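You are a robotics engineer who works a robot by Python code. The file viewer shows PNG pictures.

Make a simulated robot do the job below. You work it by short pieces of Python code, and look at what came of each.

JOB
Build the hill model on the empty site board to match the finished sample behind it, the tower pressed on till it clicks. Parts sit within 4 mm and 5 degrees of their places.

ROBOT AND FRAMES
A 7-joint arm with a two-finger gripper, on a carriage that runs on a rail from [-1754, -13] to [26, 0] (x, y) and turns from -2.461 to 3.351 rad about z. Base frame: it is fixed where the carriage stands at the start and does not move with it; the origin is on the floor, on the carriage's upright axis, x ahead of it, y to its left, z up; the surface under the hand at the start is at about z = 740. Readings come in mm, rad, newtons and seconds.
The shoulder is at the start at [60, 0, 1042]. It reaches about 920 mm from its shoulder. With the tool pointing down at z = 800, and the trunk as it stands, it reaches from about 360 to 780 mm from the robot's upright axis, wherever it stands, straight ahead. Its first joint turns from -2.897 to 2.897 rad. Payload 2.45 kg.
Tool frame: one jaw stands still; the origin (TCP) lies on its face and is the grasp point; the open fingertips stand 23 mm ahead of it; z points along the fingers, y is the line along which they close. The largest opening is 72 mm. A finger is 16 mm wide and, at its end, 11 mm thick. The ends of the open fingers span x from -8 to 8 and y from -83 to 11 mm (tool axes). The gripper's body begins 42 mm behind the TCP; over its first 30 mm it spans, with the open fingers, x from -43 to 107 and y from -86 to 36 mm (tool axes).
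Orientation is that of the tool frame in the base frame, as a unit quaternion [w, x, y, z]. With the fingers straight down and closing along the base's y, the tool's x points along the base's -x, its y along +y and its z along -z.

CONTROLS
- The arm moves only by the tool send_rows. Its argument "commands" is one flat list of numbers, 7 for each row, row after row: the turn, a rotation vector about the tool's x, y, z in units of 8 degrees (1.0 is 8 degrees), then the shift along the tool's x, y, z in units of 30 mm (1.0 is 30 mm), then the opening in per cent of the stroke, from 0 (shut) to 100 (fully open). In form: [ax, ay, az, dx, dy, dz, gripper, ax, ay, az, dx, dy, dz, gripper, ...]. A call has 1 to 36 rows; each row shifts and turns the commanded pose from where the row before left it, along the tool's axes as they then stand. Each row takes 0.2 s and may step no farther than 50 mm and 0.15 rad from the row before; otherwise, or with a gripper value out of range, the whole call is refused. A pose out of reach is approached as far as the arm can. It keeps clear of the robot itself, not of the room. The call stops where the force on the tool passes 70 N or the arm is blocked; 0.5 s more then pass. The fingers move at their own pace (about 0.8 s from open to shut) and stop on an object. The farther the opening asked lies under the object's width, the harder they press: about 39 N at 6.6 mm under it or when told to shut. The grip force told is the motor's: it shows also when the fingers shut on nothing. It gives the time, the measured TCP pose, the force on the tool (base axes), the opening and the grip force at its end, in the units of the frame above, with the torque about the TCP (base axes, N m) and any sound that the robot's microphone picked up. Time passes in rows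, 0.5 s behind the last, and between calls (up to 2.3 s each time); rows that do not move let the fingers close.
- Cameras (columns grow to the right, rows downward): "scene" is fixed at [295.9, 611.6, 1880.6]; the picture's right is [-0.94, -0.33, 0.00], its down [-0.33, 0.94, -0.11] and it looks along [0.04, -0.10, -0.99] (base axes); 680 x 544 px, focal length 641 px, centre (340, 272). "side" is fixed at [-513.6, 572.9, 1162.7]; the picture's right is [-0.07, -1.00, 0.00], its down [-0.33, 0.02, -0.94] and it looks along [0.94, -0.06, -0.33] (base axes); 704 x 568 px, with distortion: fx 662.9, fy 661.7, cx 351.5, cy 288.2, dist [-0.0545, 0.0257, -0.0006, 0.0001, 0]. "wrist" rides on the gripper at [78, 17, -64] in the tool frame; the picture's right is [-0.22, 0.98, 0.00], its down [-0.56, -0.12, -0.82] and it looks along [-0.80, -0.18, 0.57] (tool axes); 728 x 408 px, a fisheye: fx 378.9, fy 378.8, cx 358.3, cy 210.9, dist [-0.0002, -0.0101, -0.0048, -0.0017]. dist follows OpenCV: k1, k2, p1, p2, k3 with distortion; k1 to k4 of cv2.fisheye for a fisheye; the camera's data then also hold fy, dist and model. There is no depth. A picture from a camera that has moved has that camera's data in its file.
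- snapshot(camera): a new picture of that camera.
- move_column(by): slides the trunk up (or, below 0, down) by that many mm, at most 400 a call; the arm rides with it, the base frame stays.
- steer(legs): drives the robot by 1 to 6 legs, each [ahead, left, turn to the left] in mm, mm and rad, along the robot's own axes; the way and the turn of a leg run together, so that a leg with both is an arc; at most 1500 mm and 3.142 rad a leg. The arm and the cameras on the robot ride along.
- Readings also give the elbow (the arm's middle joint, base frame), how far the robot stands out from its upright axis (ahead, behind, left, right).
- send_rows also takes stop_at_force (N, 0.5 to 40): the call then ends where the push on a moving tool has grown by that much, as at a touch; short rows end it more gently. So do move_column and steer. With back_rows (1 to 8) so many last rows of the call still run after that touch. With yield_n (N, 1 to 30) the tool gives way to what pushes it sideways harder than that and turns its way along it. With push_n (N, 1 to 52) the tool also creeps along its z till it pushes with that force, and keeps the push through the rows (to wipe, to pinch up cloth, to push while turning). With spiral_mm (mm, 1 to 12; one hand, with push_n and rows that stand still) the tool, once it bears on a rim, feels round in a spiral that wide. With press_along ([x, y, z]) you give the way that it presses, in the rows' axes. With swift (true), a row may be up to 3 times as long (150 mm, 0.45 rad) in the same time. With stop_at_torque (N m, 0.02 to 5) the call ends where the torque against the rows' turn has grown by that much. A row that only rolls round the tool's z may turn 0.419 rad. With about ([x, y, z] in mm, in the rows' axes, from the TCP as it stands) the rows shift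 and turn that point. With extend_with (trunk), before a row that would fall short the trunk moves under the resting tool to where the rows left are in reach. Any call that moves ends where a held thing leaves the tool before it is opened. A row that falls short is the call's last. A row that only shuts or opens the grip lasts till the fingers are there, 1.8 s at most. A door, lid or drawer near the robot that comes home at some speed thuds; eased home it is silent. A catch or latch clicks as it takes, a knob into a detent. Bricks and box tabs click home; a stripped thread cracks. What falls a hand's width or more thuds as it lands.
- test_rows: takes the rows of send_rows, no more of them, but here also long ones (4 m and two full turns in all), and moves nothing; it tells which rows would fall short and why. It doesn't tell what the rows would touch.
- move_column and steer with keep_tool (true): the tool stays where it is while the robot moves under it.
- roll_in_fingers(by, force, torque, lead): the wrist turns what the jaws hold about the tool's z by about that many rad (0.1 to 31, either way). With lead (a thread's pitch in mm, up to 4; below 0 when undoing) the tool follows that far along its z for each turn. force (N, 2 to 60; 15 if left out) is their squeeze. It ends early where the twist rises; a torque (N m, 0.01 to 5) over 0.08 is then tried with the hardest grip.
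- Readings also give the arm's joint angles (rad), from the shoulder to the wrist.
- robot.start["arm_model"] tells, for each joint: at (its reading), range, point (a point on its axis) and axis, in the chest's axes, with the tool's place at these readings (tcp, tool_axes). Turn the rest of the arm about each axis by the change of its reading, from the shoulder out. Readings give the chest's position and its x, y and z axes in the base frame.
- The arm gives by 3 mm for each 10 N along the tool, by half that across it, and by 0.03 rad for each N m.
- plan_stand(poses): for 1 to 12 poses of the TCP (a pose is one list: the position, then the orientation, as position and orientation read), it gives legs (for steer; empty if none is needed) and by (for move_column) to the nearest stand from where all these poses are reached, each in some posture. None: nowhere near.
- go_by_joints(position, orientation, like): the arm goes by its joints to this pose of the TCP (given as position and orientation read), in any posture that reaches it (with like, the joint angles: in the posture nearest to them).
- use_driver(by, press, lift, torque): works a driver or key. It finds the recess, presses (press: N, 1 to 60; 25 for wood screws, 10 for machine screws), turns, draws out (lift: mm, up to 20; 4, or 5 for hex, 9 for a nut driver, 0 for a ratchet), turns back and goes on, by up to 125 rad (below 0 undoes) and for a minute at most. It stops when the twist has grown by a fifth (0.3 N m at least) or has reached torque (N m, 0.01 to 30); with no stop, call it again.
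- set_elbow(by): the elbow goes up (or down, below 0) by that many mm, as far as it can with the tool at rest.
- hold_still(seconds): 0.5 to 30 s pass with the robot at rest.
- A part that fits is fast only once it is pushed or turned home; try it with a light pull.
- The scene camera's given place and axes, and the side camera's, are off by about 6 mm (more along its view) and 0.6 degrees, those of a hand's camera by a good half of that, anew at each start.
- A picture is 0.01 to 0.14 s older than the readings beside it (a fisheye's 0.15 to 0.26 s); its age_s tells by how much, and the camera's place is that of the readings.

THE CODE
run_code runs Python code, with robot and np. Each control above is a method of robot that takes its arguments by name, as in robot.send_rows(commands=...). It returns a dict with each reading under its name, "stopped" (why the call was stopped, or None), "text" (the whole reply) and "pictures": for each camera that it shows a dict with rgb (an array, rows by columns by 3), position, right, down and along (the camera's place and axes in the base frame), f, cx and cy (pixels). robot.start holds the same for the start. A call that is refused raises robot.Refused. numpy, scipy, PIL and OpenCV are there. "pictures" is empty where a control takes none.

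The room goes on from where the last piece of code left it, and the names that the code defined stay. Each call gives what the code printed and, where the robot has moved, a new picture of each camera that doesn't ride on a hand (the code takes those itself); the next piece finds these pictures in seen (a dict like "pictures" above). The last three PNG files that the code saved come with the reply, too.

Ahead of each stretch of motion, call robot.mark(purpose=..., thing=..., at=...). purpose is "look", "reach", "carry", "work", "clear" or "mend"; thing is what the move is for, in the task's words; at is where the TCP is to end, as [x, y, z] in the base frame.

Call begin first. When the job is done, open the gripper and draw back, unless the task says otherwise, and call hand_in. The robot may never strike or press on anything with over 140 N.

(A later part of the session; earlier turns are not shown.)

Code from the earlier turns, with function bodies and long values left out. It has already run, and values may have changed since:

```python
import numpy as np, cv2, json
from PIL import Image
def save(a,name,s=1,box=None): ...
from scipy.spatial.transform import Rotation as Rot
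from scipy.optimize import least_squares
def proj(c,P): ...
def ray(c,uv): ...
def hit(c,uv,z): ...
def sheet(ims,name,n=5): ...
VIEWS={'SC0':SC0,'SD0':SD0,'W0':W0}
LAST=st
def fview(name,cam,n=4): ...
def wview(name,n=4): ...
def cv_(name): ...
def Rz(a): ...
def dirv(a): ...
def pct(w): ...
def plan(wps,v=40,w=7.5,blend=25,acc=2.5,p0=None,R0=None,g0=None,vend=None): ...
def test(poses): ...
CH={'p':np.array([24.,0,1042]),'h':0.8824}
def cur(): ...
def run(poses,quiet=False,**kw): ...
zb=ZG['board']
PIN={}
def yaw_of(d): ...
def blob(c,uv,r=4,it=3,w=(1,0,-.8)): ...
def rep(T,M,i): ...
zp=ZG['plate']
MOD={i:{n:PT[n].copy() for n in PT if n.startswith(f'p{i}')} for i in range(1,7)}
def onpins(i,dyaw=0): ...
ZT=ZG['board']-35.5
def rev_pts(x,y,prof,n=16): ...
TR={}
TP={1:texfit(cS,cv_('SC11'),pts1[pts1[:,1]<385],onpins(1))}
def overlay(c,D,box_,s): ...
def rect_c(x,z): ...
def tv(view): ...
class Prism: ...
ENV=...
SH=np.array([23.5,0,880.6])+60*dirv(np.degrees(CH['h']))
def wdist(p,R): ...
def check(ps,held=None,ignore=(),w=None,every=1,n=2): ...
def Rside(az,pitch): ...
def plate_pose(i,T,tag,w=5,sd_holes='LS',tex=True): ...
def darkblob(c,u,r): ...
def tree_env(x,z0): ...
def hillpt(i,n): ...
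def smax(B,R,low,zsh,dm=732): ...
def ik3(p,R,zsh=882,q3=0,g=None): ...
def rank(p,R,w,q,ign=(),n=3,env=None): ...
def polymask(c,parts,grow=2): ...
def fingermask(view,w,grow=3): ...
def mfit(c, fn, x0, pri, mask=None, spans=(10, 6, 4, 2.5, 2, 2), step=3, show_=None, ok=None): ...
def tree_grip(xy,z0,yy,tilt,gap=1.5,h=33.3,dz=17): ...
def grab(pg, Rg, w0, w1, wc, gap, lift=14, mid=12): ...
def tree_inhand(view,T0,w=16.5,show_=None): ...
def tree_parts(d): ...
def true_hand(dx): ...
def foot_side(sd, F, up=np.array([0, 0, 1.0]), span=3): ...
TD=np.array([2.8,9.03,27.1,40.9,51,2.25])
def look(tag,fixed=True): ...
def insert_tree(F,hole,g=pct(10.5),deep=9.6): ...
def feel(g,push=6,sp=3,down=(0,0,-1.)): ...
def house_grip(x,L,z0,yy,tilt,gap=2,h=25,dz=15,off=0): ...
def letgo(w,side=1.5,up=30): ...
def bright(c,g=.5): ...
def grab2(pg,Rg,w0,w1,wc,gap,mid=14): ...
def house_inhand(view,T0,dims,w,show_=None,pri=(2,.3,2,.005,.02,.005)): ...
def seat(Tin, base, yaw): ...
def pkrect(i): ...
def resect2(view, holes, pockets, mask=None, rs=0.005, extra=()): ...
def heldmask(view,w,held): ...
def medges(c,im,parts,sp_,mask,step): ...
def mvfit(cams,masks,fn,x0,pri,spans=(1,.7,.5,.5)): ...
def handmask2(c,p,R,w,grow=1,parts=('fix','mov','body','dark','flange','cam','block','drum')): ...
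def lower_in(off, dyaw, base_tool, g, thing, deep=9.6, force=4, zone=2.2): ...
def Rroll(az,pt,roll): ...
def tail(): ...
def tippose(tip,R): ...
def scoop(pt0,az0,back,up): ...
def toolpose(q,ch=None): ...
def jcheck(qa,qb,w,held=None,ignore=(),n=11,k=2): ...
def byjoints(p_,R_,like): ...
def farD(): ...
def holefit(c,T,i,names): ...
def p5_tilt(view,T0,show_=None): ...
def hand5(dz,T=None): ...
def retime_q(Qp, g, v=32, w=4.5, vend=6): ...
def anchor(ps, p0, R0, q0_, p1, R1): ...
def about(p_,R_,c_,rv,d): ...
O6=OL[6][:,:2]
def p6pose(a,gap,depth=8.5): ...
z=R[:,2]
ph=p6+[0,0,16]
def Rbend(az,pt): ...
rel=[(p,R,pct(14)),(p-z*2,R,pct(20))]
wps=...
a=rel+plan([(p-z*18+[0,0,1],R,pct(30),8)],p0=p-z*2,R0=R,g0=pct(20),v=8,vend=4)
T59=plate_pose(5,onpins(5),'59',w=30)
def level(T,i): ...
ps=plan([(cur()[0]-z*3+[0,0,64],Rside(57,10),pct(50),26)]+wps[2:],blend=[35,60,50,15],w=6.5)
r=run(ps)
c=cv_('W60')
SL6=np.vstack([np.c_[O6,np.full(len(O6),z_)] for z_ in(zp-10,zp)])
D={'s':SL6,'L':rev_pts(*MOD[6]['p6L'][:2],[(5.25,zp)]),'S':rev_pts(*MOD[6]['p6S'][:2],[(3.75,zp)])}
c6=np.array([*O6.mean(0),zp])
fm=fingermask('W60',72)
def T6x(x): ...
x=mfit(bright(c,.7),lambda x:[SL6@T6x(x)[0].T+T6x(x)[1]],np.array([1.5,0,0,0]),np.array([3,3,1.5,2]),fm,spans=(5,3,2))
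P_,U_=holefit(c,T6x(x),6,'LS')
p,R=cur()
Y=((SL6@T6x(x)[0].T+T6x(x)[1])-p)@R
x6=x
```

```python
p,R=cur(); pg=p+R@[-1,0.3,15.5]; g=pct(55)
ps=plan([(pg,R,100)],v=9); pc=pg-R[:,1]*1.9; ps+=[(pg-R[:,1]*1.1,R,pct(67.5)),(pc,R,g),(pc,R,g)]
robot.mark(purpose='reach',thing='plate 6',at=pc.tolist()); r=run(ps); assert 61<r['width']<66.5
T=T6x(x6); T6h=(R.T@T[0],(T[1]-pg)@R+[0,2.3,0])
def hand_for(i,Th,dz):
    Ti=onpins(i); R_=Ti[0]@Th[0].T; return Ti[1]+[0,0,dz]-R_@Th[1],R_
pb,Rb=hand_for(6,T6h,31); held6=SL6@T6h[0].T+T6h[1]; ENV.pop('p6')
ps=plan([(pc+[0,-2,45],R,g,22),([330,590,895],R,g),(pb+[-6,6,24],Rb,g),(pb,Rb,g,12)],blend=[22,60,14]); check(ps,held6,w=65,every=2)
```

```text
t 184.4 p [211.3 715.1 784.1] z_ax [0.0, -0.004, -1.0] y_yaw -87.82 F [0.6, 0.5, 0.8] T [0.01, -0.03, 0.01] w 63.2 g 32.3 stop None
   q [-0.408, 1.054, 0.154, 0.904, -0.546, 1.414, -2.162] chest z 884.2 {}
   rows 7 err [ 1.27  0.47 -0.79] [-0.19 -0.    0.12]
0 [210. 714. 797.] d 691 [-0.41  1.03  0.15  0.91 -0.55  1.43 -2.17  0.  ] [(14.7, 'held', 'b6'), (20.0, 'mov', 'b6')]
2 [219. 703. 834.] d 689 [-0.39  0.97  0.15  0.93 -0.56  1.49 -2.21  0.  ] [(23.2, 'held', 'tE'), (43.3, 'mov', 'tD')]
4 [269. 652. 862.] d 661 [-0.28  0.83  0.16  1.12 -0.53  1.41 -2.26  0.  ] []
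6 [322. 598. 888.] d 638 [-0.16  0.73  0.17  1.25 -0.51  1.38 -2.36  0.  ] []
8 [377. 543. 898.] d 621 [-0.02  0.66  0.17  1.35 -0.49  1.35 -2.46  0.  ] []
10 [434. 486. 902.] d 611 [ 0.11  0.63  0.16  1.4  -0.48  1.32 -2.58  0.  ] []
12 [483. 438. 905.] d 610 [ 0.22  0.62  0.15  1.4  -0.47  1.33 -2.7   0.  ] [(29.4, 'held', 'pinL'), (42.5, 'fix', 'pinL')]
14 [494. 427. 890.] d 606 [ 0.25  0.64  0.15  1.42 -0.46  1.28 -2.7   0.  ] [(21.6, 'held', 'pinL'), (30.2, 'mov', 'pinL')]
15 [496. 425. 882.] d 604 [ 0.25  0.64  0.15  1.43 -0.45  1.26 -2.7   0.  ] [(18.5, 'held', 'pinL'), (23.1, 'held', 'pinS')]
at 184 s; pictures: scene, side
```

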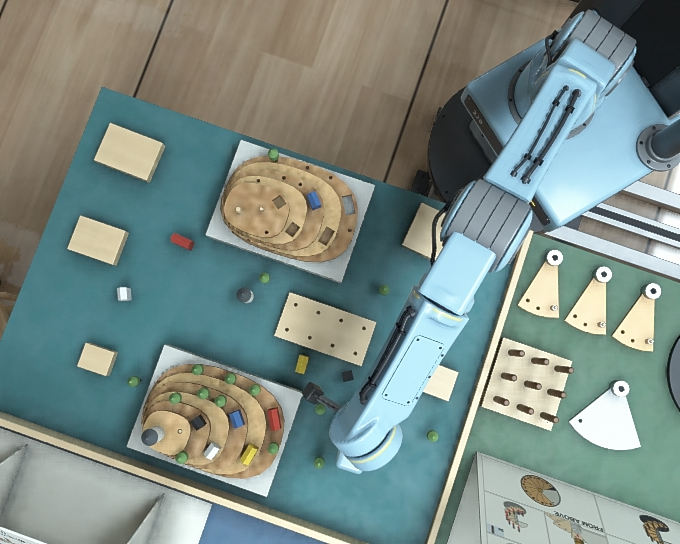

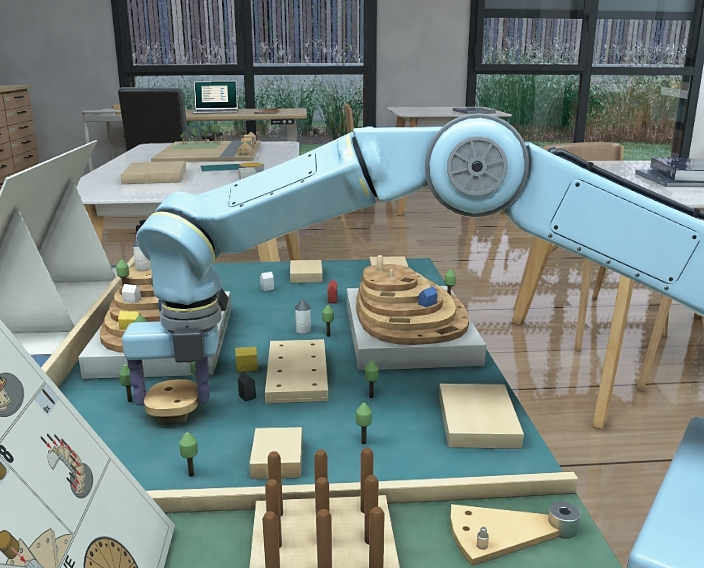

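```python
robot.mark(purpose='carry',thing='plate 6',at=pb.tolist()); r=run(ps); look(61)
def p6_inhand(view,T0,show_=None):
    c=bright(tv(view),.7); m=T0[0]@c6+T0[1]; fm=fingermask(view,63.5)
    def TT(x): Q=Rot.from_rotvec(x[3:]).as_matrix(); return Q@T0[0],Q@(T0[1]-m)+m+x[:3]
    x=mfit(c,lambda x:[SL6@TT(x)[0].T+TT(x)[1]],np.zeros(6),np.array([1.5,.7,.7,.01,.015,.03]),fm,spans=(6,3,2,2),show_=show_); T=TT(x); P_,U_=holefit(c,T,6,'LS'); print('   deg',np.degrees(x[3:]),'holes',(U_-proj(c,P_)).ravel()); return T
T6h2=p6_inhand('W61',T6h)
c=cv_('W61'); D={'p%d'%i:rect_c(*pkrect(i)) for i in range(1,6)}
for k in((3,'t1'),(3,'t2'),(4,'t'),(5,'t'),(1,'t2'),(1,'t3')): D[k]=rev_pts(*hillpt(*k)[:2],[(3.15,hillpt(*k)[2])])
D['L']=rev_pts(*PIN['pinL'][:2],[(4.5,825.5),(4.5,850)])
Image.fromarray(overlay(c,D,np.array([0,0,728,300]),2)).save('a.png'); save(VIEWS['SD61']['rgb'],'b.png',10,(345,225,445,305))
```

```text
t 188.1 p [495.  424.7 880.6] z_ax [-0.002, -0.0, -1.0] y_yaw -89.89 F [-0.1, 0.0, -0.1] T [0.03, 0.02, -0.02] w 63.2 g 31.8 stop None
   q [0.258, 0.646, 0.148, 1.435, -0.45, 1.258, -2.702] chest z 883.7 {}
   rows 16 err [-0.62  0.09 -0.91] [0.04 0.11 0.07]
  fit [-0.63 -0.41 -0.04 -0.01 -0.    0.01] n 129 med res 0.21 px
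   deg [-0.48 -0.21  0.29] holes [-0.12 -0.57  1.   -0.76]
at 189 s; pictures: scene, side, a.png, b.png
```

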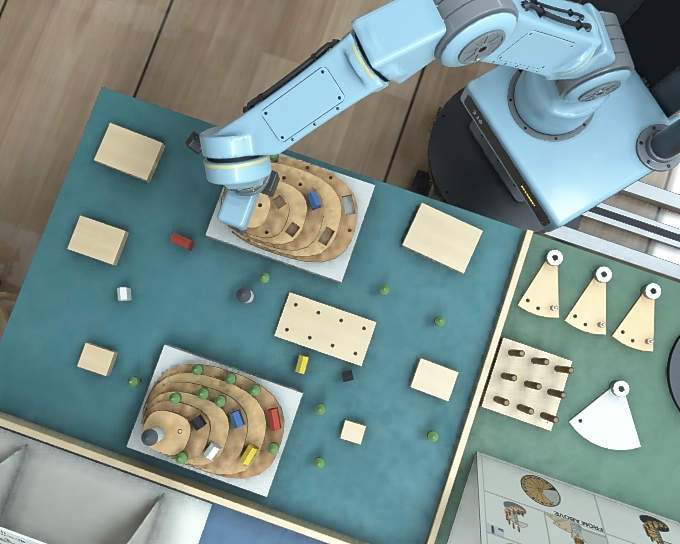

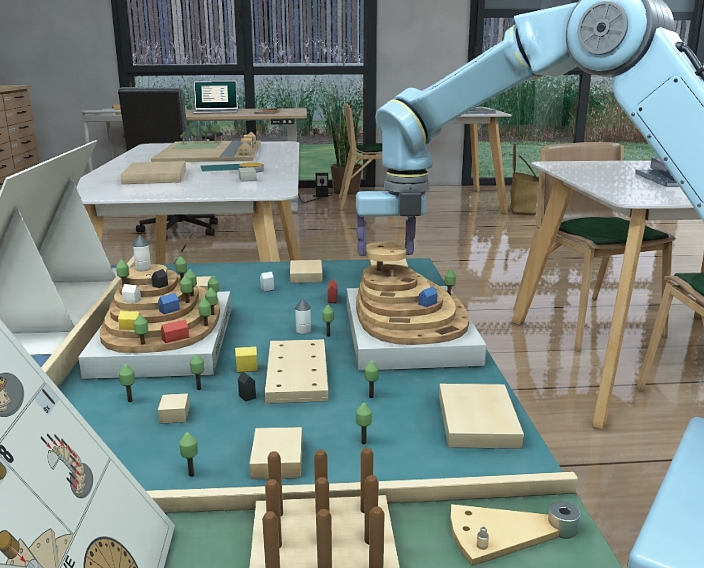

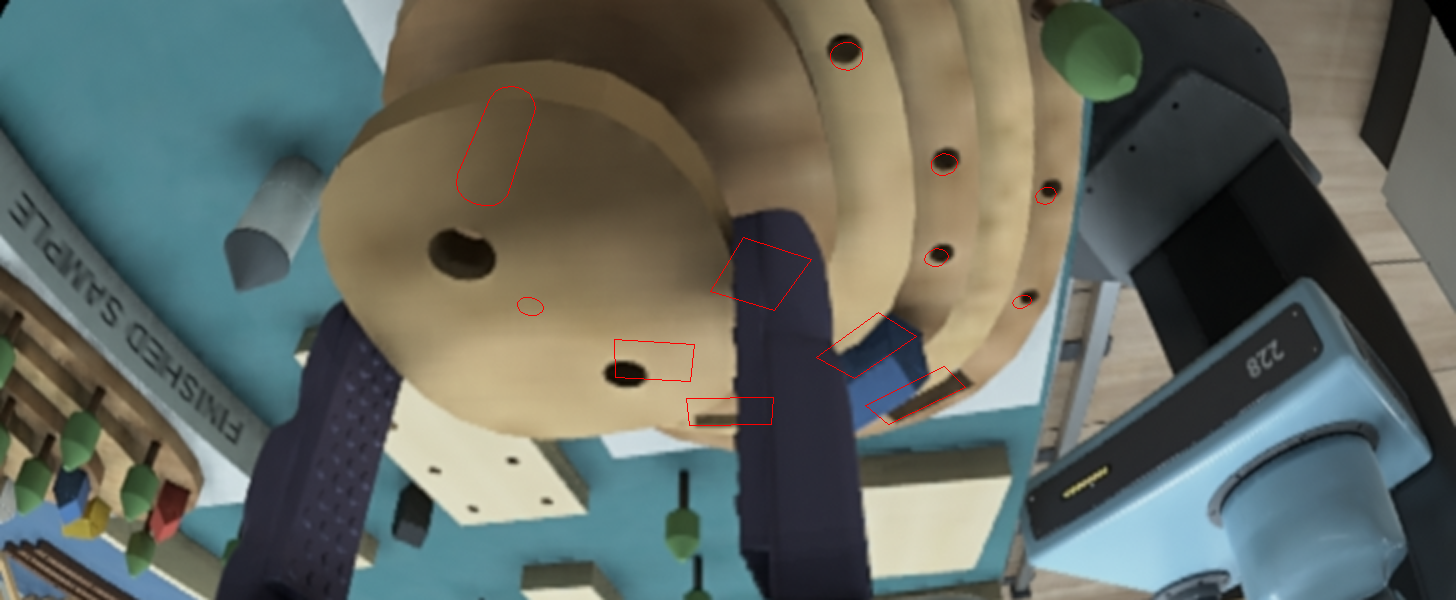

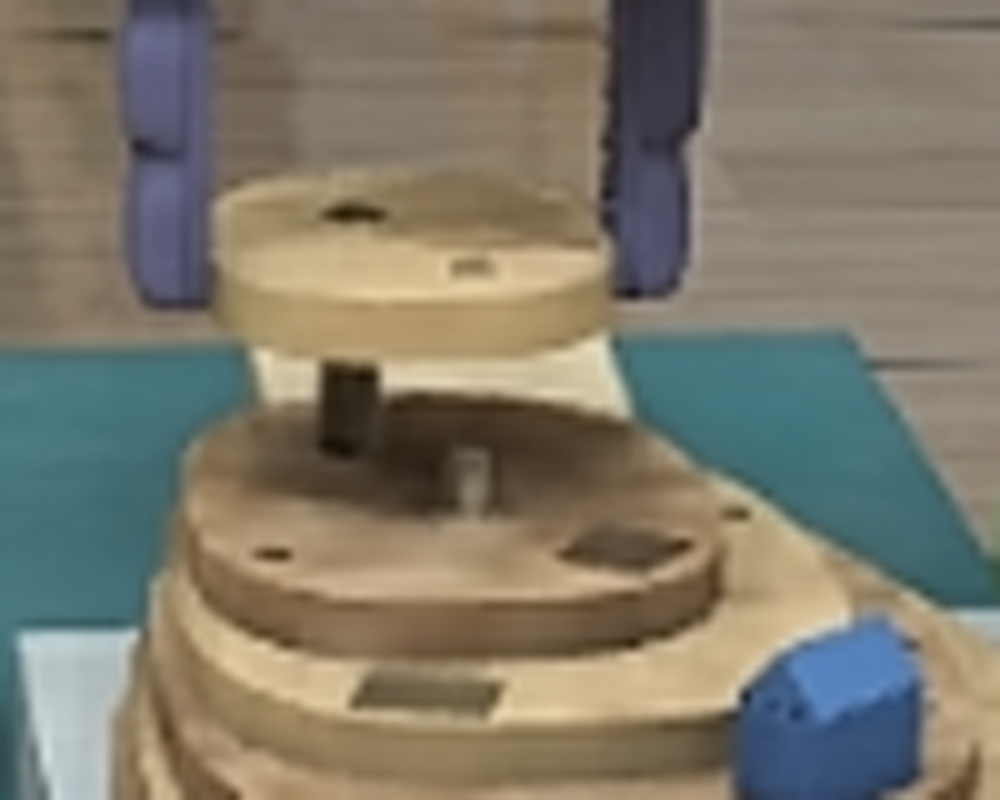

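```python
dx,c2=resect2('W61',[(3,'t1'),(3,'t2'),(4,'t'),(1,'t2'),(1,'t3')],[],None,rs=.008); ph_,Rh_=true_hand(dx)
Tw=(Rh_@T6h2[0],Rh_@T6h2[1]+ph_); rep(Tw,MOD[6],6)
P_,U_=holefit(c2,Tw,6,'LS'); print('holes seen',[hit(c2,u,p_[2])[0,:2]-PIN['pin'+n] for u,p_,n in zip(U_,P_,'LS')])
sc=cv_('SC61'); D={'s':SL6@Tw[0].T+Tw[1]}; sd=cv_('SD61')
for n,r_ in(('L',5.25),('S',3.75)): P=Tw[0]@MOD[6]['p6'+n]+Tw[1]; D[n]=rev_pts(*P[:2],[(r_,P[2])])
sheet([overlay(sc,D,np.array([215,175,285,245]),9),overlay(sd,D,np.array([352,225,422,295]),9)],'a.png',2)
```

```text
hand off [-2.02 -0.08 -1.67] [-0.08  0.04 -1.1 ] holes [-0.5, -0.0, 0.1, -0.4, 0.1, 0.1, 0.0, 0.1, 0.1, 0.0] 
[-0.55  0.29 -3.61] [array([ -2.21,  -0.07, 864.42]), array([ -2.47,   0.77, 864.75])]
holes seen [array([-2.23, -0.34]), array([-2.34, -0.03])]
at 189 s; pictures: a.png
```

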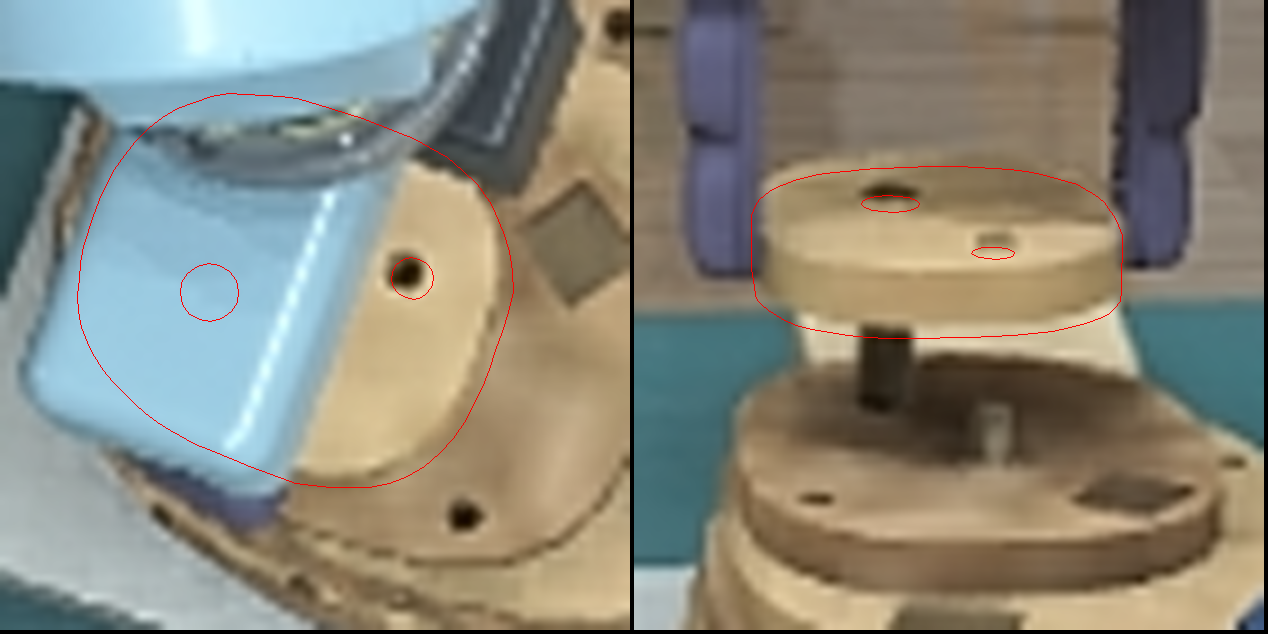

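```python
us=blob(sc,proj(sc,P_[1])[0]+[-.7,-.4],3.8,5); ud=darkblob(sd,proj(sd,P_[1])[0]+[.2,-1.3],2.2); ul=darkblob(sd,proj(sd,P_[0])[0]+[0,-1.3],3)
print(us-proj(sc,P_[1])[0],ud-proj(sd,P_[1])[0],ul-proj(sd,P_[0])[0])
S3=least_squares(lambda X:np.concatenate([(proj(sc,X)[0]-us)/.2,(proj(sd,X)[0]-ud)/.4,(proj(c2,X)[0]-U_[1])/.6]),P_[1]).x; print('S',S3-np.append(PIN['pinS'],0))
print('L',hit(c2,U_[0],S3[2]-.2)[0]-np.append(PIN['pinL'],0))
```

```text
[-1.34 -1.  ] [ 0.85 -6.76] [ 1.11 -5.56]
S [  0.61  -0.84 867.91]
L [  0.32  -2.53 867.71]
at 189 s; pictures: none, as the robot has not moved
```

```python
us=proj(sc,P_[1])[0]+[-.67,-.45]; ud=proj(sd,P_[1])[0]+[.45,-1.15]
S3=least_squares(lambda X:np.concatenate([(proj(sc,X)[0]-us)/.2,(proj(sd,X)[0]-ud)/.4,(proj(c2,X)[0]-U_[1])/.6]),P_[1]).x; oS=S3-np.append(PIN['pinS'],0); L3=hit(c2,U_[0],S3[2]-.2)[0]; oL=L3-np.append(PIN['pinL'],0); print(oS,oL)
p,R=cur(); d=-(oS+oL)/2*[.8,.8,0]; dyaw=yaw_of(PIN['pinL']-PIN['pinS'])-yaw_of(L3-S3); print(d,dyaw)
p1_,R1_=about(p,R,(L3+S3)/2,[.3,-.15,dyaw*.7],d-[0,0,S3[2]-10-850.5-1.2])
robot.mark(purpose='carry',thing='plate 6',at=p1_.tolist()); r=run(plan([(p1_,R1_,g)],v=4)); look(62)
def p6_state(tag,Tg_):
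    dx,c2=resect2('W'+tag,[(3,'t1'),(3,'t2'),(4,'t'),(1,'t2'),(1,'t3')],[],None,rs=.008); ph_,Rh_=true_hand(dx); Tw=(Rh_@T6h2[0],Rh_@T6h2[1]+ph_); rep(Tw,MOD[6],6)
    sc=cv_('SC'+tag); sd=cv_('SD'+tag); D={}
    for n,r_ in(('L',5.25),('S',3.75)): P=Tw[0]@MOD[6]['p6'+n]+Tw[1]; D[n]=rev_pts(*PIN['pin'+n][:2],[(r_,Tg_)])
    sheet([overlay(sc,D,np.array([245,190,280,225]),18),overlay(sd,D,np.array([370,238,405,273]),18)],'a.png',2); return Tw
Tw2=p6_state('62',861.7)
```

```text
[ -1.44  -0.1  865.49] [ -1.56  -0.92 865.29]
[ 1.2   0.41 -0.  ] 1.1048828652389027
t 189.3 p [497.7 425.1 877. ] z_ax [-0.004, 0.006, -1.0] y_yaw -89.20 F [-0.3, 0.5, 0.7] T [0.02, -0.02, -0.01] w 63.2 g 31.8 stop None
   q [0.265, 0.653, 0.154, 1.433, -0.443, 1.248, -2.712] chest z 883.7 {}
   rows 3 err [ 0.75  0.13 -0.22] [ 0.07  0.34 -0.04]
  hand off [-1.58 -0.36 -2.11] [-0.07  0.06 -1.05] holes [-0.6, -0.1, 0.3, -0.4, 0.0, 0.2, -0.0, 0.1, 0.1, 0.2] 
[-0.23  0.25 -2.79] [array([ -0.53,   0.36, 860.2 ]), array([ -0.57,   0.72, 860.42])]
at 190 s; pictures: scene, side, a.png
```

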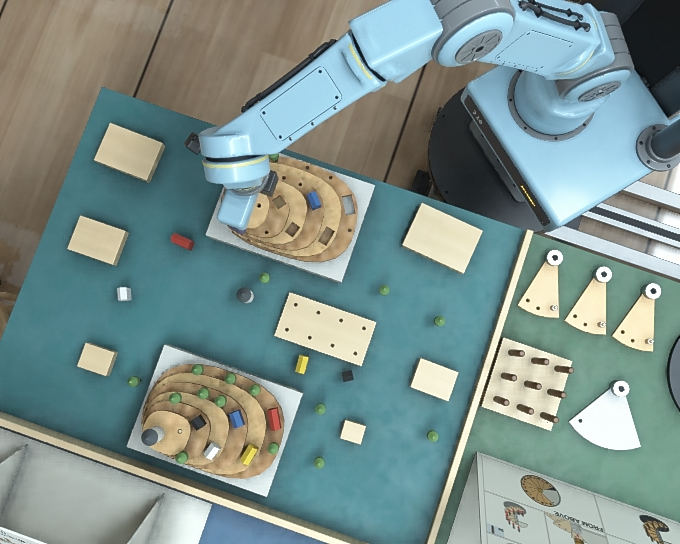

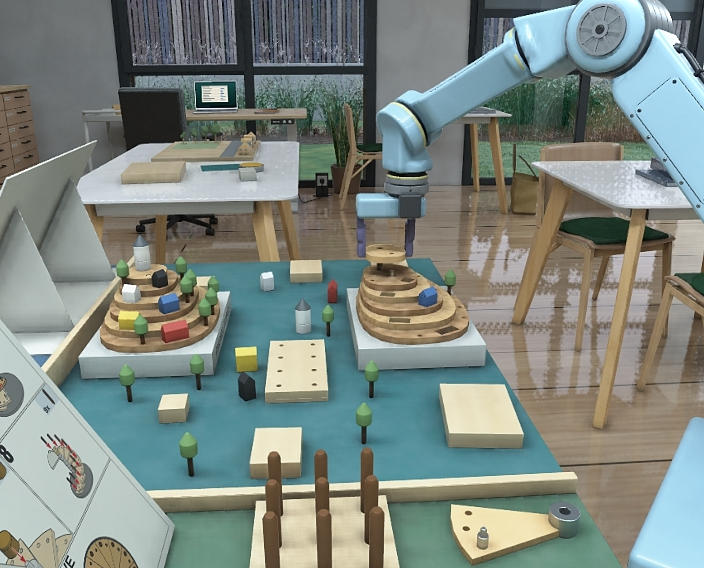

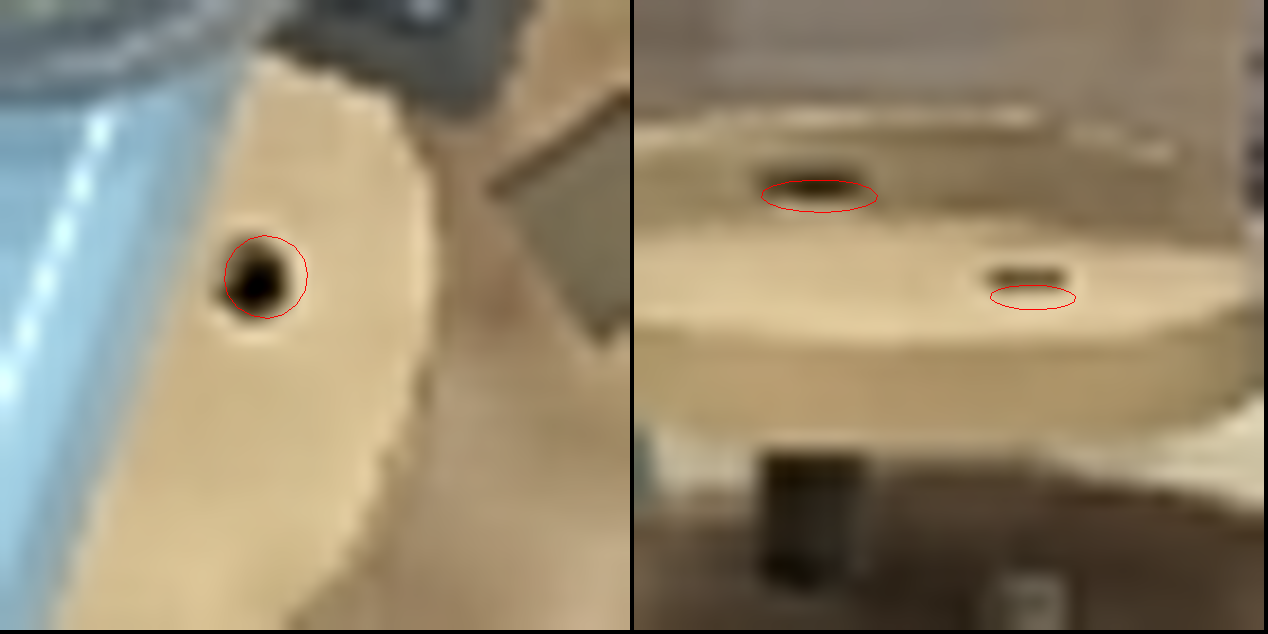

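```python
p,R=cur(); d=np.array([-.35,-.2,0]); ps=[(p+d-[0,0,z],R,g) for z in(.7,2,3.4,5.5,9,12.5,15,16.7,18.5,21.5,24.3,26.2,27.5,28.5)]
robot.mark(purpose='carry',thing='plate 6',at=ps[-2][0].tolist()); r=run(ps,stop_at_force=4); look(63); print('went',np.array(r['position'])-p)
save(VIEWS['SD63']['rgb'],'b.png',10,(345,225,445,305)); T_=p6_inhand('W63',T6h2); save(VIEWS['W63']['rgb'],'a.png',2,(0,0,728,300))
```

```text
t 193.1 p [495.9 424.5 852.7] z_ax [-0.004, 0.006, -1.0] y_yaw -89.31 F [0.7, -0.6, 0.1] T [-0.02, -0.01, -0.04] w 63.2 g 32.2 stop stopped in row 14: the force on the tool changed by as much as was asked; the commanded pose now lies on the row's line, as far along as the tool got
   q [0.265, 0.681, 0.155, 1.47, -0.428, 1.173, -2.677] chest z 883.7 {'stopped in row 14': "the force on the tool changed by as much as was asked; the commanded pose now lies on the row's line, as far along as the tool got"}
   rows 14 err [-0.92 -0.31  4.04] [ 0.05  0.24 -0.14]
went [ -1.27  -0.51 -24.46]
  fit [-0.05  0.05 -0.02  0.01  0.   -0.01] n 129 med res 0.21 px
   deg [ 0.37  0.18 -0.45] holes [ 0.21 -1.4   0.5  -0.82]
at 194 s; pictures: scene, side, b.png, a.png
```

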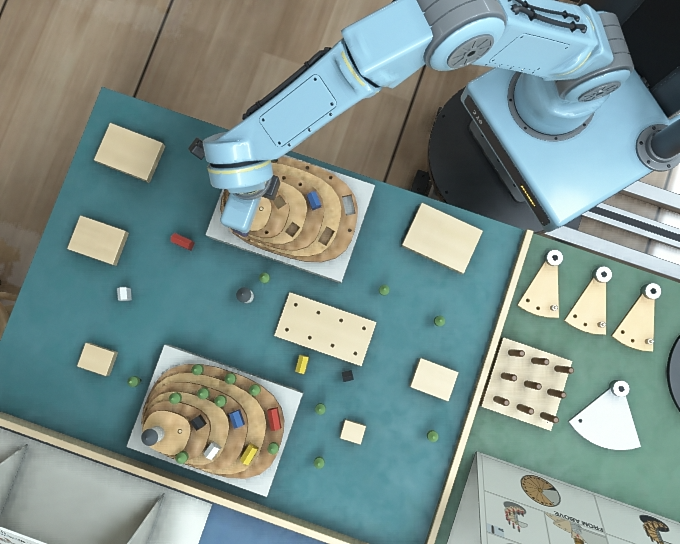

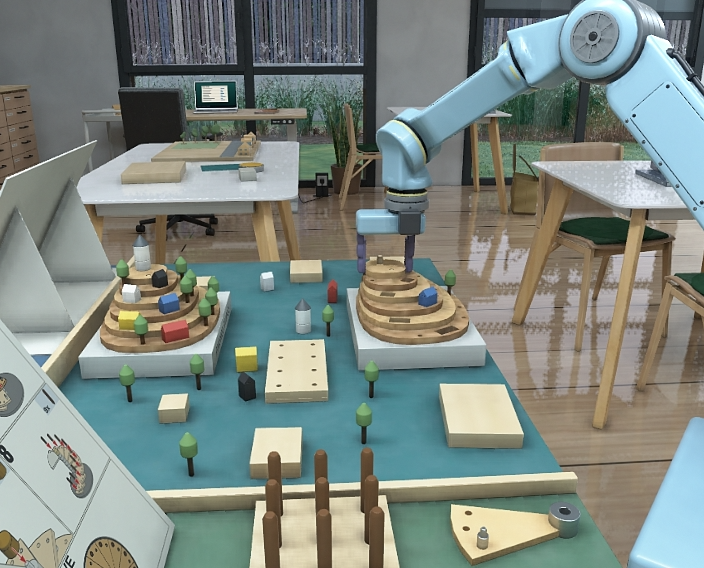

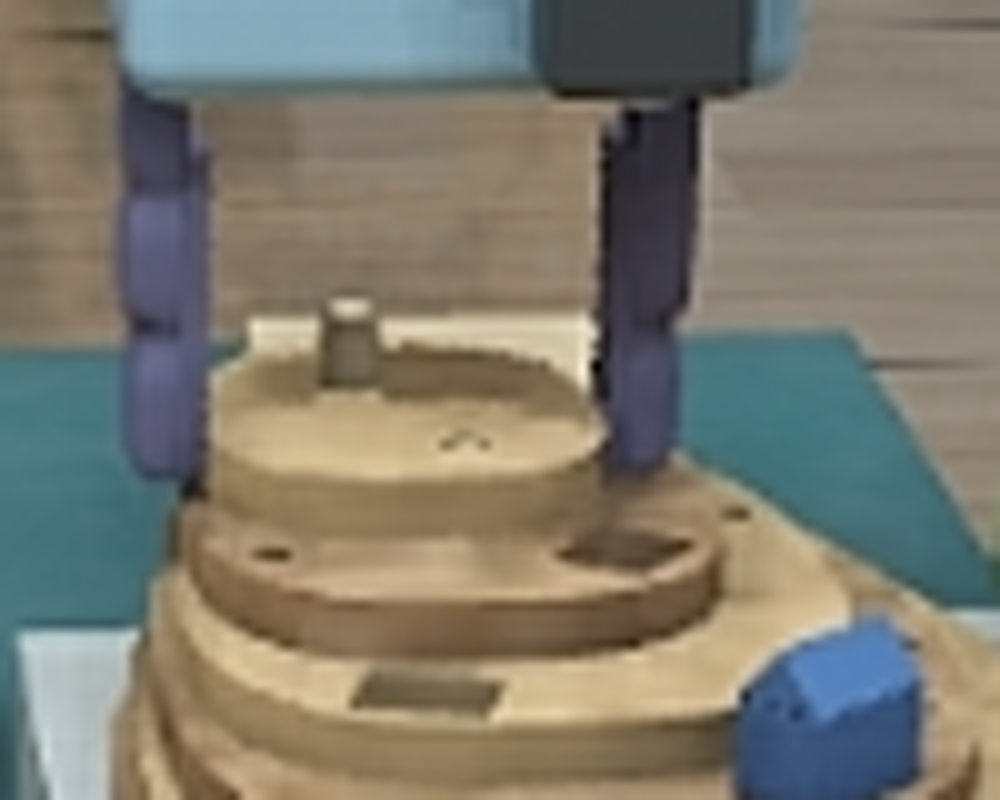

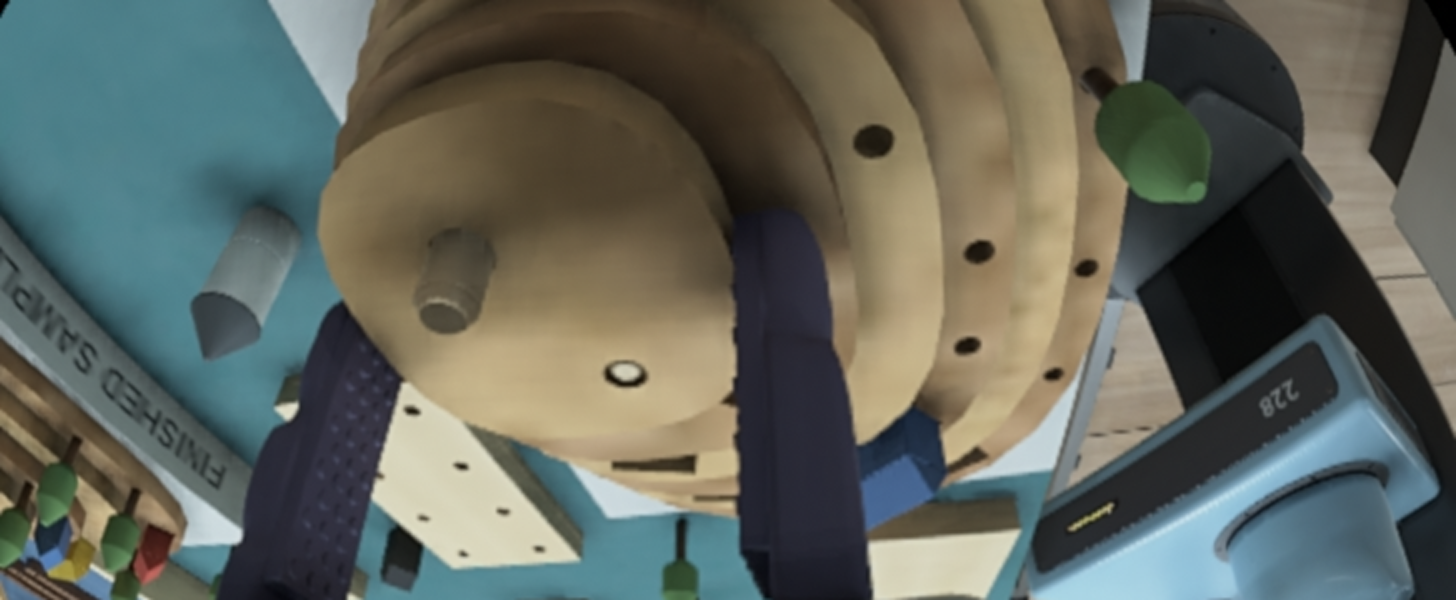

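```python
TP[6]=onpins(6); ENV['h6']=Prism(O6@TP[6][0][:2,:2].T+TP[6][1][:2],zb+50,zb+60)
c=tv('W51'); im=c['rgb'].astype(float); m=(im[...,2]-im[...,1]>3)&(im.sum(2)<330)&(im[...,0]>im[...,1]-6)
def onx(c,u,x0): d=ray(c,u)[0]; o=np.array(c['position']); return o+d*(x0-o[0])/d[0]
c=tv('W46'); im=c['rgb'].astype(float); m=(im[...,1]-im[...,0]<8)&(im[...,2]>im[...,1])
for v in (105,106,108,111,115,120,126,133,140): 
    us=np.where(m[v,360:440])[0]+360
    if len(us): print(v,us.min(),us.max(),onx(c,[us.max()+.5,v],0).round(1),onx(c,[us.max()+.5,v],5).round(1))
save(VIEWS['W46']['rgb'],'a.png',9,(345,90,455,200)); save(VIEWS['SD55']['rgb'],'b.png',18,(400,232,475,295))
# far tree, from the near views
obs=[]
for v in('W46','W51','W52','W54'):
    c=cv_(v); 
c=cv_('W54'); xH=mfit(bright(c,.7),lambda x:[P_+[x[0],x[1],ZT] for P_ in tree_parts(TD)],TR['H'][:2]+[-1,-1],np.array([4,4.]),None,spans=(5,3,2))
xH2=mfit(cv_('SC61'),lambda x:[tree_parts(TD)[1]+[x[0],x[1],ZT]],TR['H'][:2],np.array([4,4.]),None,spans=(2,1.5,1.5),step=1)
print(np.hypot(xH[0]-23.7,xH[1]),np.hypot(xH2[0]-23.7,xH2[1]))
```

```text
108 378 396 [ 0.   9.8 30.4] [ 5.  10.1 24.5]
111 369 399 [ 0.  10.6 28.7] [ 5.  10.9 22.8]
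115 368 402 [ 0.  11.4 26.5] [ 5.  11.6 20.8]
120 368 405 [ 0.  12.2 23.9] [ 5.  12.3 18.3]
126 368 408 [ 0.  12.9 20.9] [ 5.  13.  15.5]
133 369 410 [ 0.  13.2 17.7] [ 5.  13.3 12.5]
140 369 412 [ 0.  13.5 14.5] [ 5.  13.6  9.6]
  fit [590.82 790.39] n 93 med res 0.31 px
  fit [593.64 790.81] n 36 med res 0.46 px
972.8000062451151 974.7888617204018
at 194 s; pictures: a.png, b.png
```

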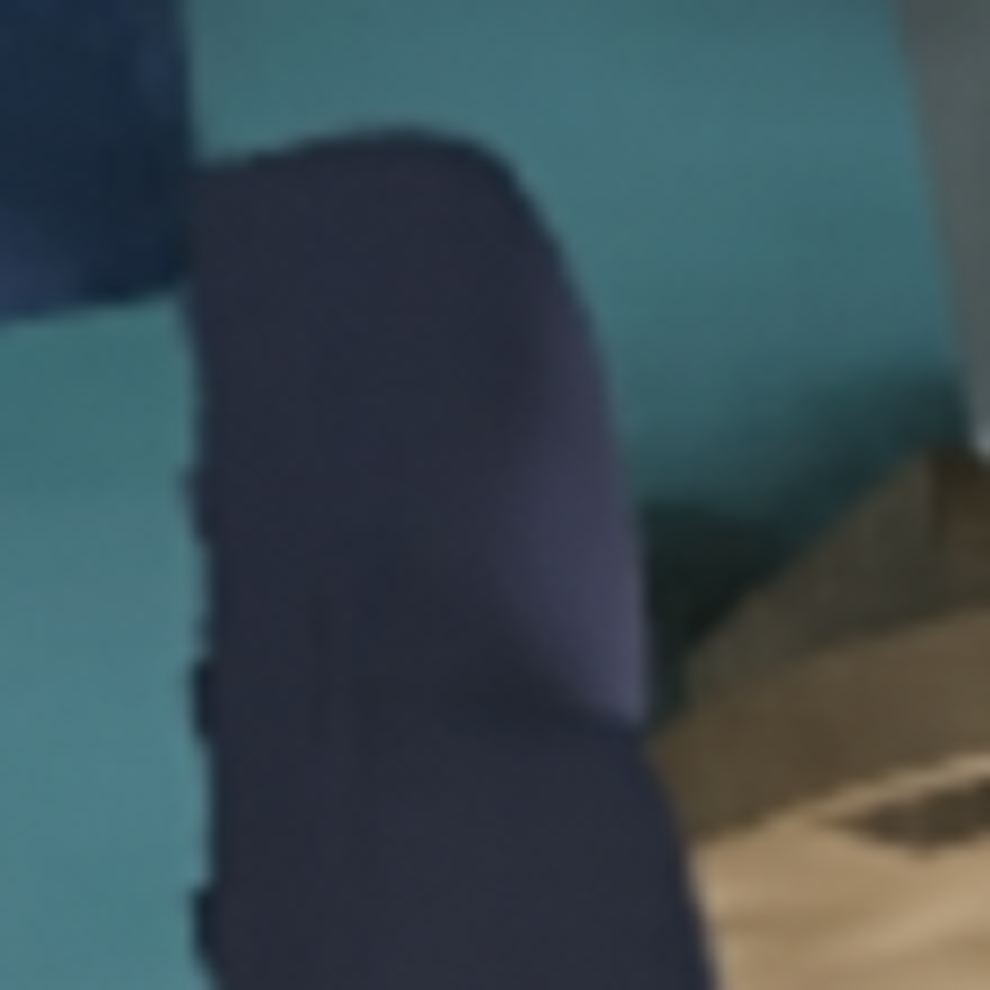

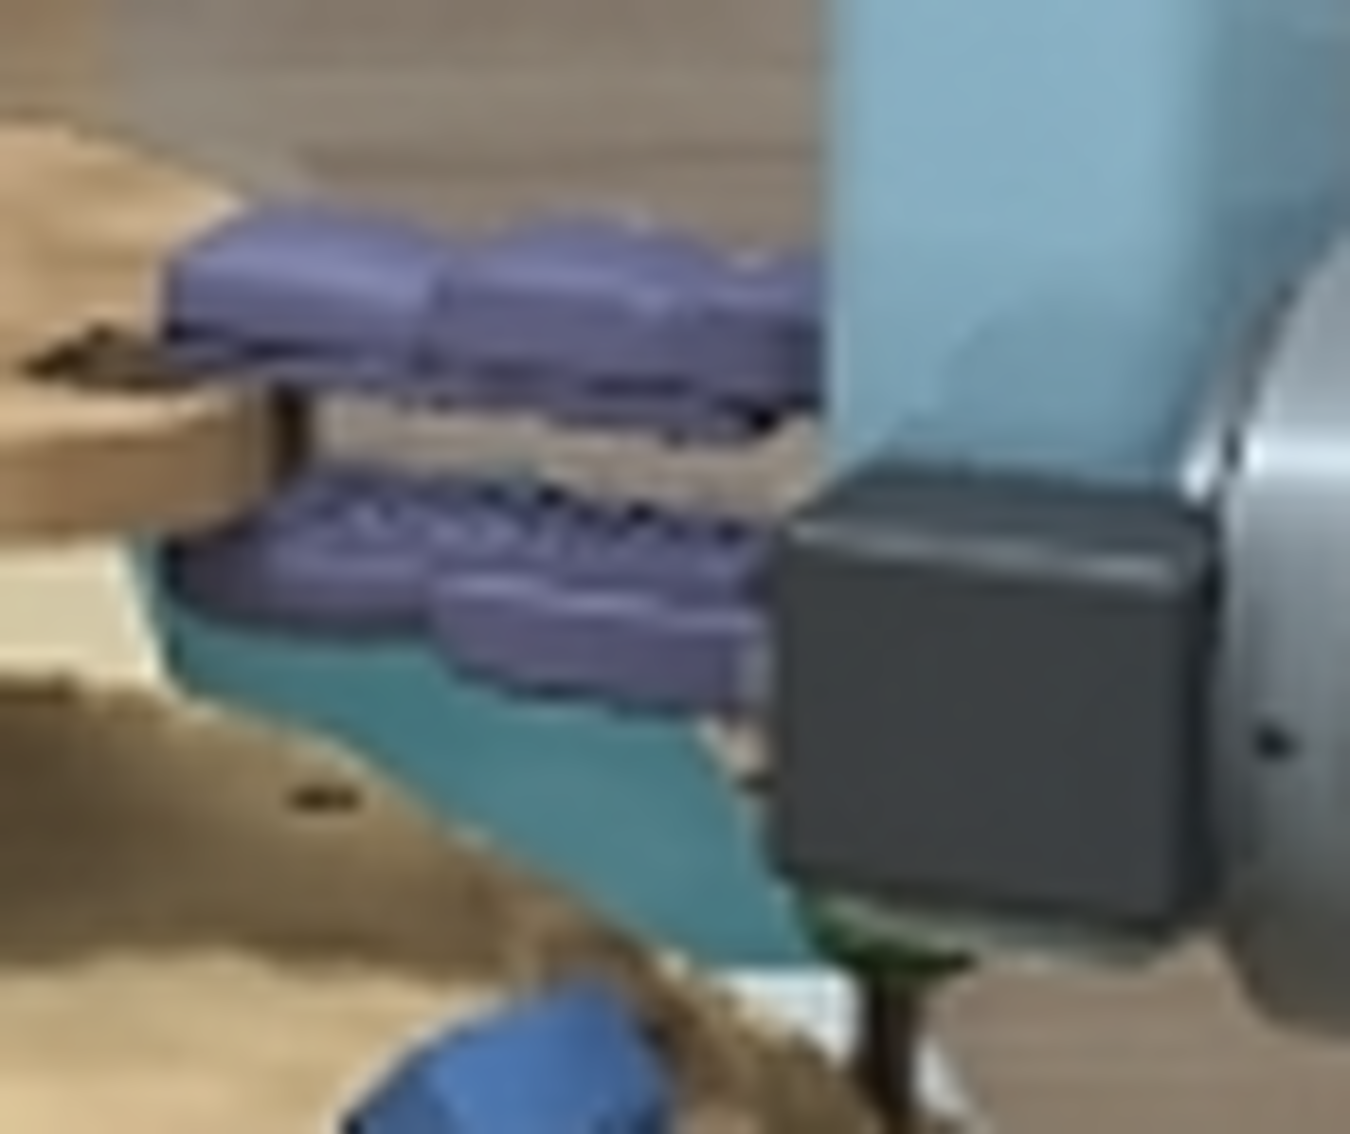

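```python
CH['p'][2]=LAST['chest position'][2]-.8; SH[2]=CH['p'][2]-1.4
BEL=np.array([0,11.6,20.5]); xH=np.array([591.8,790.6]); top=np.array([*xH,ZT+51]); ENV['tH']=tree_env(xH,ZT)
for az in(54,58,62):
  for pt in(18,21):
    for roll in(0,10,-10):
        R_=Rroll(az,pt,roll); p_=top+dirv(az)*1-R_@BEL; q,e=ik3(p_,R_,CH['p'][2],0); print(az,pt,roll,'d %.1f'%wdist(p_,R_),q.round(2)[3:],rank(p_,R_,0,q,('tH',),3))
print('drag')
for az in(55,62,70):
  for pt in(28,32):
    R_=Rside(az,pt); p_=np.array([592,768,754])-R_@[0,10.8,22.5]; q,e=ik3(p_,R_,CH['p'][2],0); print(az,pt,'d %.1f'%wdist(p_,R_),q.round(2)[3:],rank(p_,R_,0,q,('tH',),3))
```

```text
54 18 0 d 726.4 [ 0.51 -0.98  0.02 -0.6 ] [(0.7, 'dark', 's3'), (0.8, 'dark', 'sp1t1'), (3.6, 'flange', 'sp1t1')]
54 18 10 d 726.3 [ 0.51 -1.01  0.01 -0.39] [(2.6, 'dark', 'sp1t1'), (5.4, 'flange', 'sp1t1'), (7.2, 'dark', 's3')]
54 18 -10 d 726.4 [ 0.51 -1.09  0.02 -0.66] [(0.1, 'dark', 'sp1t1'), (1.2, 'dark', 's3'), (1.7, 'flange', 'sp1t1')]
54 21 0 d 730.3 [ 0.42 -0.13  0.14 -1.51] [(1.9, 'dark', 'sp1t1'), (3.7, 'dark', 's3'), (5.4, 'flange', 'sp1t1')]
54 21 10 d 730.2 [ 0.42 -0.11  0.14 -1.35] [(4.7, 'dark', 'sp1t1'), (7.2, 'flange', 'sp1t1'), (10.4, 'body', 's2')]
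54 21 -10 d 730.3 [ 0.42 -0.15  0.14 -1.66] [(1.0, 'dark', 'sp1t1'), (1.8, 'dark', 's3'), (3.6, 'flange', 'sp1t1')]
58 18 0 d 726.8 [ 0.5   1.38  0.08 -3.  ] [(4.3, 'dark', 'sp1t1'), (6.1, 'dark', 's3'), (10.3, 'dark', 's2')]
58 18 10 d 726.9 [ 0.5   1.37  0.09 -2.84] [(4.5, 'dark', 'sp1t1'), (8.7, 'dark', 's3'), (11.6, 'body', 's2')]
58 18 -10 d 726.6 [0.51 1.43 0.08 3.  ] [(3.3, 'dark', 's2'), (4.2, 'dark', 'sp1t1'), (6.3, 'dark', 's3')]
58 21 0 d 730.7 [ 0.41  0.46  0.17 -2.14] [(4.7, 'dark', 'sp1t1'), (6.7, 'dark', 's3'), (12.0, 'flange', 'sp1t1')]
58 21 10 d 730.8 [ 0.41  0.47  0.17 -1.98] [(6.0, 'dark', 'sp1t1'), (11.5, 'dark', 's3'), (13.3, 'body', 's2')]
58 21 -10 d 730.5 [ 0.42  0.46  0.16 -2.31] [(5.0, 'dark', 'sp1t1'), (6.8, 'dark', 's2'), (6.9, 'dark', 's3')]
62 18 0 d 728.4 [ 0.47  1.31  0.18 -3.  ] [(10.2, 'dark', 'sp1t1'), (10.3, 'dark', 's2'), (11.4, 'dark', 's3')]
62 18 10 d 728.6 [ 0.46  1.3   0.19 -2.84] [(10.3, 'dark', 'sp1t1'), (12.3, 'dark', 's3'), (15.7, 'body', 's2')]
62 18 -10 d 728.0 [0.48 1.35 0.18 3.  ] [(3.3, 'dark', 's2'), (9.5, 'dark', 'sp1t1'), (11.4, 'dark', 's3')]
62 21 0 d 732.3 [ 0.36  0.71  0.25 -2.45] [(10.5, 'dark', 'sp1t1'), (11.6, 'dark', 's3'), (13.7, 'dark', 's2')]
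62 21 10 d 732.5 [ 0.35  0.7   0.26 -2.27] [(10.8, 'dark', 'sp1t1'), (14.1, 'dark', 's3'), (16.9, 'body', 's2')]
62 21 -10 d 731.9 [ 0.38  0.73  0.24 -2.64] [(6.8, 'dark', 's2'), (10.4, 'dark', 'sp1t1'), (11.9, 'dark', 's3')]
drag
55 28 d 720.9 [ 0.6   0.16  0.15 -1.82] [(-4.7, 'dark', 's1'), (-3.8, 'body', 'sample'), (-3.4, 'fix', 'sample')]
55 32 d 728.4 [ 0.47  0.    0.33 -1.75] [(-2.1, 'fix', 'sample'), (-0.8, 'dark', 's1'), (0.6, 'body', 'sample')]
62 28 d 723.1 [ 0.56  0.76  0.25 -2.53] [(-3.8, 'body', 'sample'), (-2.0, 'fix', 'sample'), (3.1, 'dark', 's1')]
62 32 d 730.5 [ 0.42  0.35  0.41 -2.2 ] [(-0.4, 'fix', 'sample'), (0.6, 'body', 'sample'), (3.1, 'dark', 's1')]
70 28 d 729.5 [ 0.44  0.82  0.45 -2.75] [(-0.6, 'body', 'sample'), (1.4, 'fix', 'sample'), (4.7, 'dark', 'sample')]
70 32 d 736.5 [ 0.08  0.35  0.69 -2.39] [(0.6, 'body', 'sample'), (3.7, 'fix', 'sample'), (4.4, 'fore', 'blueF')]
at 194 s; pictures: none, as the robot has not moved
```

```python
RH=Rside(62,20); pH=top+dirv(62)*1-RH@BEL; ph=pH+[0,0,8]-dirv(62)*1
p,R=cur(); rel=[(p+R[:,1]*.5,R,pct(67)),(p+R[:,1]*2,R,pct(71))]
wps=[(p+R[:,1]*2+[0,0,34],R,pct(71),18),([530,520,900],Rside(78,68),pct(45)),([572,680,870],Rside(66,36),pct(12)),(ph+[0,-6,25],Rside(62,22),pct(4)),(ph,RH,pct(4),10)]
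ps=rel+plan(wps,p0=rel[-1][0],R0=R,g0=pct(71),blend=[14,50,40,12],w=6.5); print(len(ps)); check(ps,every=2,n=2); print(test(ps+[(pH,RH,pct(4)),(pH-[0,0,2],RH,pct(4))]))
```

```text
20
0 [496. 424. 853.] d 595 [ 0.27  0.67  0.16  1.47 -0.43  1.18 -2.68  0.  ] [(-0.6, 'fix', 'h6'), (2.9, 'mov', 'h6')]
2 [496. 423. 865.] d 598 [ 0.27  0.66  0.16  1.46 -0.44  1.21 -2.69  0.  ] [(6.3, 'fix', 'h6'), (8.6, 'mov', 'h6')]
4 [500. 434. 888.] d 609 [ 0.27  0.65  0.17  1.41 -0.42  1.24 -2.69  0.  ] [(27.7, 'fix', 'pinL'), (29.2, 'fix', 'h6')]
6 [516. 481. 895.] d 626 [ 0.28  0.69  0.2   1.32 -0.28  1.12 -2.58  0.  ] [(20.4, 'fix', 'pinL'), (34.2, 'fix', 'h6')]
8 [533. 534. 896.] d 640 [ 0.27  0.75  0.24  1.25 -0.15  0.93 -2.46  0.  ] []
10 [549. 592. 886.] d 652 [ 0.25  0.83  0.28  1.18 -0.03  0.67 -2.35  0.  ] []
12 [565. 652. 875.] d 669 [ 0.21  0.95  0.31  1.07  0.07  0.42 -2.25  0.  ] []
14 [577. 719. 858.] d 698 [ 0.13  1.12  0.33  0.85  0.13  0.22 -2.18  0.  ] []
16 [584. 768. 841.] d 726 [ 0.04  1.31  0.3   0.52  0.15  0.2  -2.15  0.  ] [(26.2, 'dark', 'sp1t1'), (30.0, 'fix', 'tH')]
18 [585. 775. 824.] d 729 [ 0.03  1.37  0.34  0.45  0.15  0.17 -2.17  0.  ] [(13.7, 'dark', 'sp1t1'), (13.7, 'fix', 'tH')]
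19 [585. 777. 817.] d 730 [ 0.03  1.4   0.36  0.43  0.15  0.16 -2.19  0.  ] [(6.7, 'fix', 'tH'), (10.2, 'dark', 'sp1t1')]
every row is in reach
at 194 s; pictures: scene, side
```

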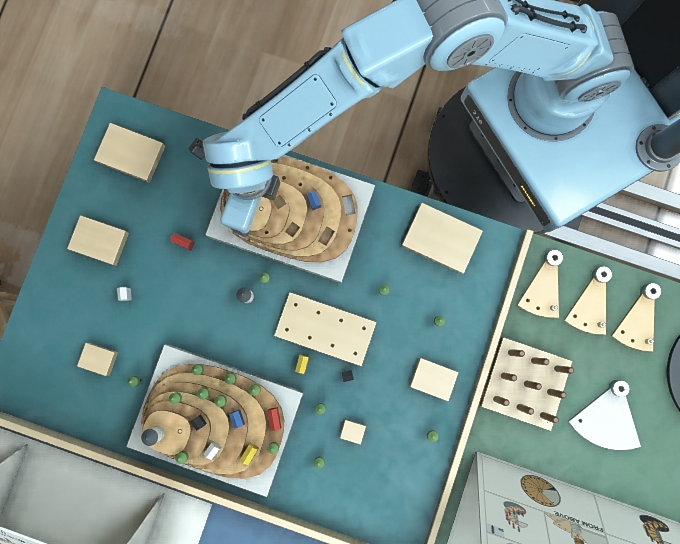

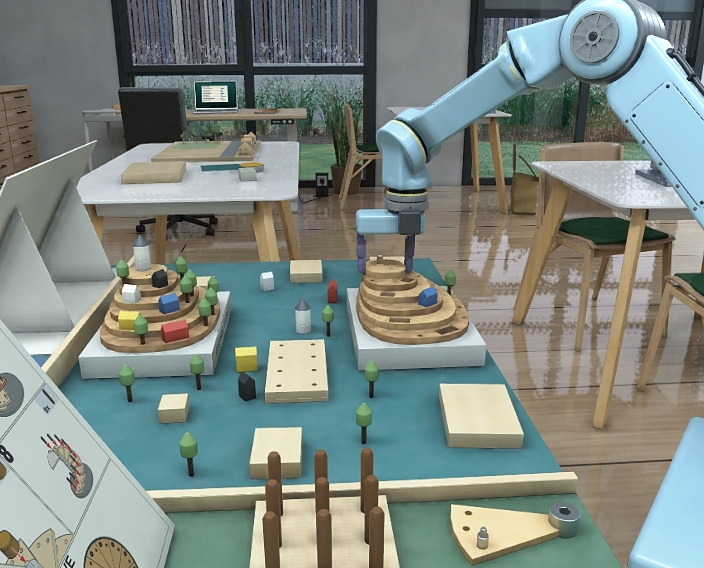

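```python
robot.mark(purpose='clear',thing='plate 6',at=ps[3][0].tolist()); r=run(ps[:2],quiet=True); assert r['width']>68
robot.mark(purpose='reach',thing='far tree',at=ph.tolist()); r=run(ps[2:]); look(64); c=cv_('W64')
fm=fingermask('W64',3); xh=mfit(bright(c,.7),lambda x:[P_+[x[0],x[1],ZT+x[2]] for P_ in tree_parts(TD)],np.array([*xH,0]),np.array([3,3,2.]),fm,spans=(7,4,3,2),show_='a.png')
p,R=cur(); print('belly - tip',p+R@BEL-[xh[0],xh[1],ZT+51+xh[2]]); save(VIEWS['W64']['rgb'],'b.png',2); save(VIEWS['SC64']['rgb'],'c.png',6,(80,290,220,430))
```

```text
t 198.8 p [584.2 778.1 816.3] z_ax [0.438, 0.831, -0.342] y_yaw -118.29 F [0.3, -0.6, -0.7] T [0.0, 0.02, 0.04] w 3.5 g 0.1 stop None
   q [0.035, 1.407, 0.394, 0.419, 0.066, 0.169, -2.142] chest z 883.7 {}
   rows 18 err [-0.42  1.01 -0.66] [0.07 0.14 0.14]
  fit [592.49 789.59   0.48] n 119 med res 0.19 px
belly - tip [-0.91  1.47  7.24]
at 199 s; pictures: scene, side, a.png, b.png, c.png
```

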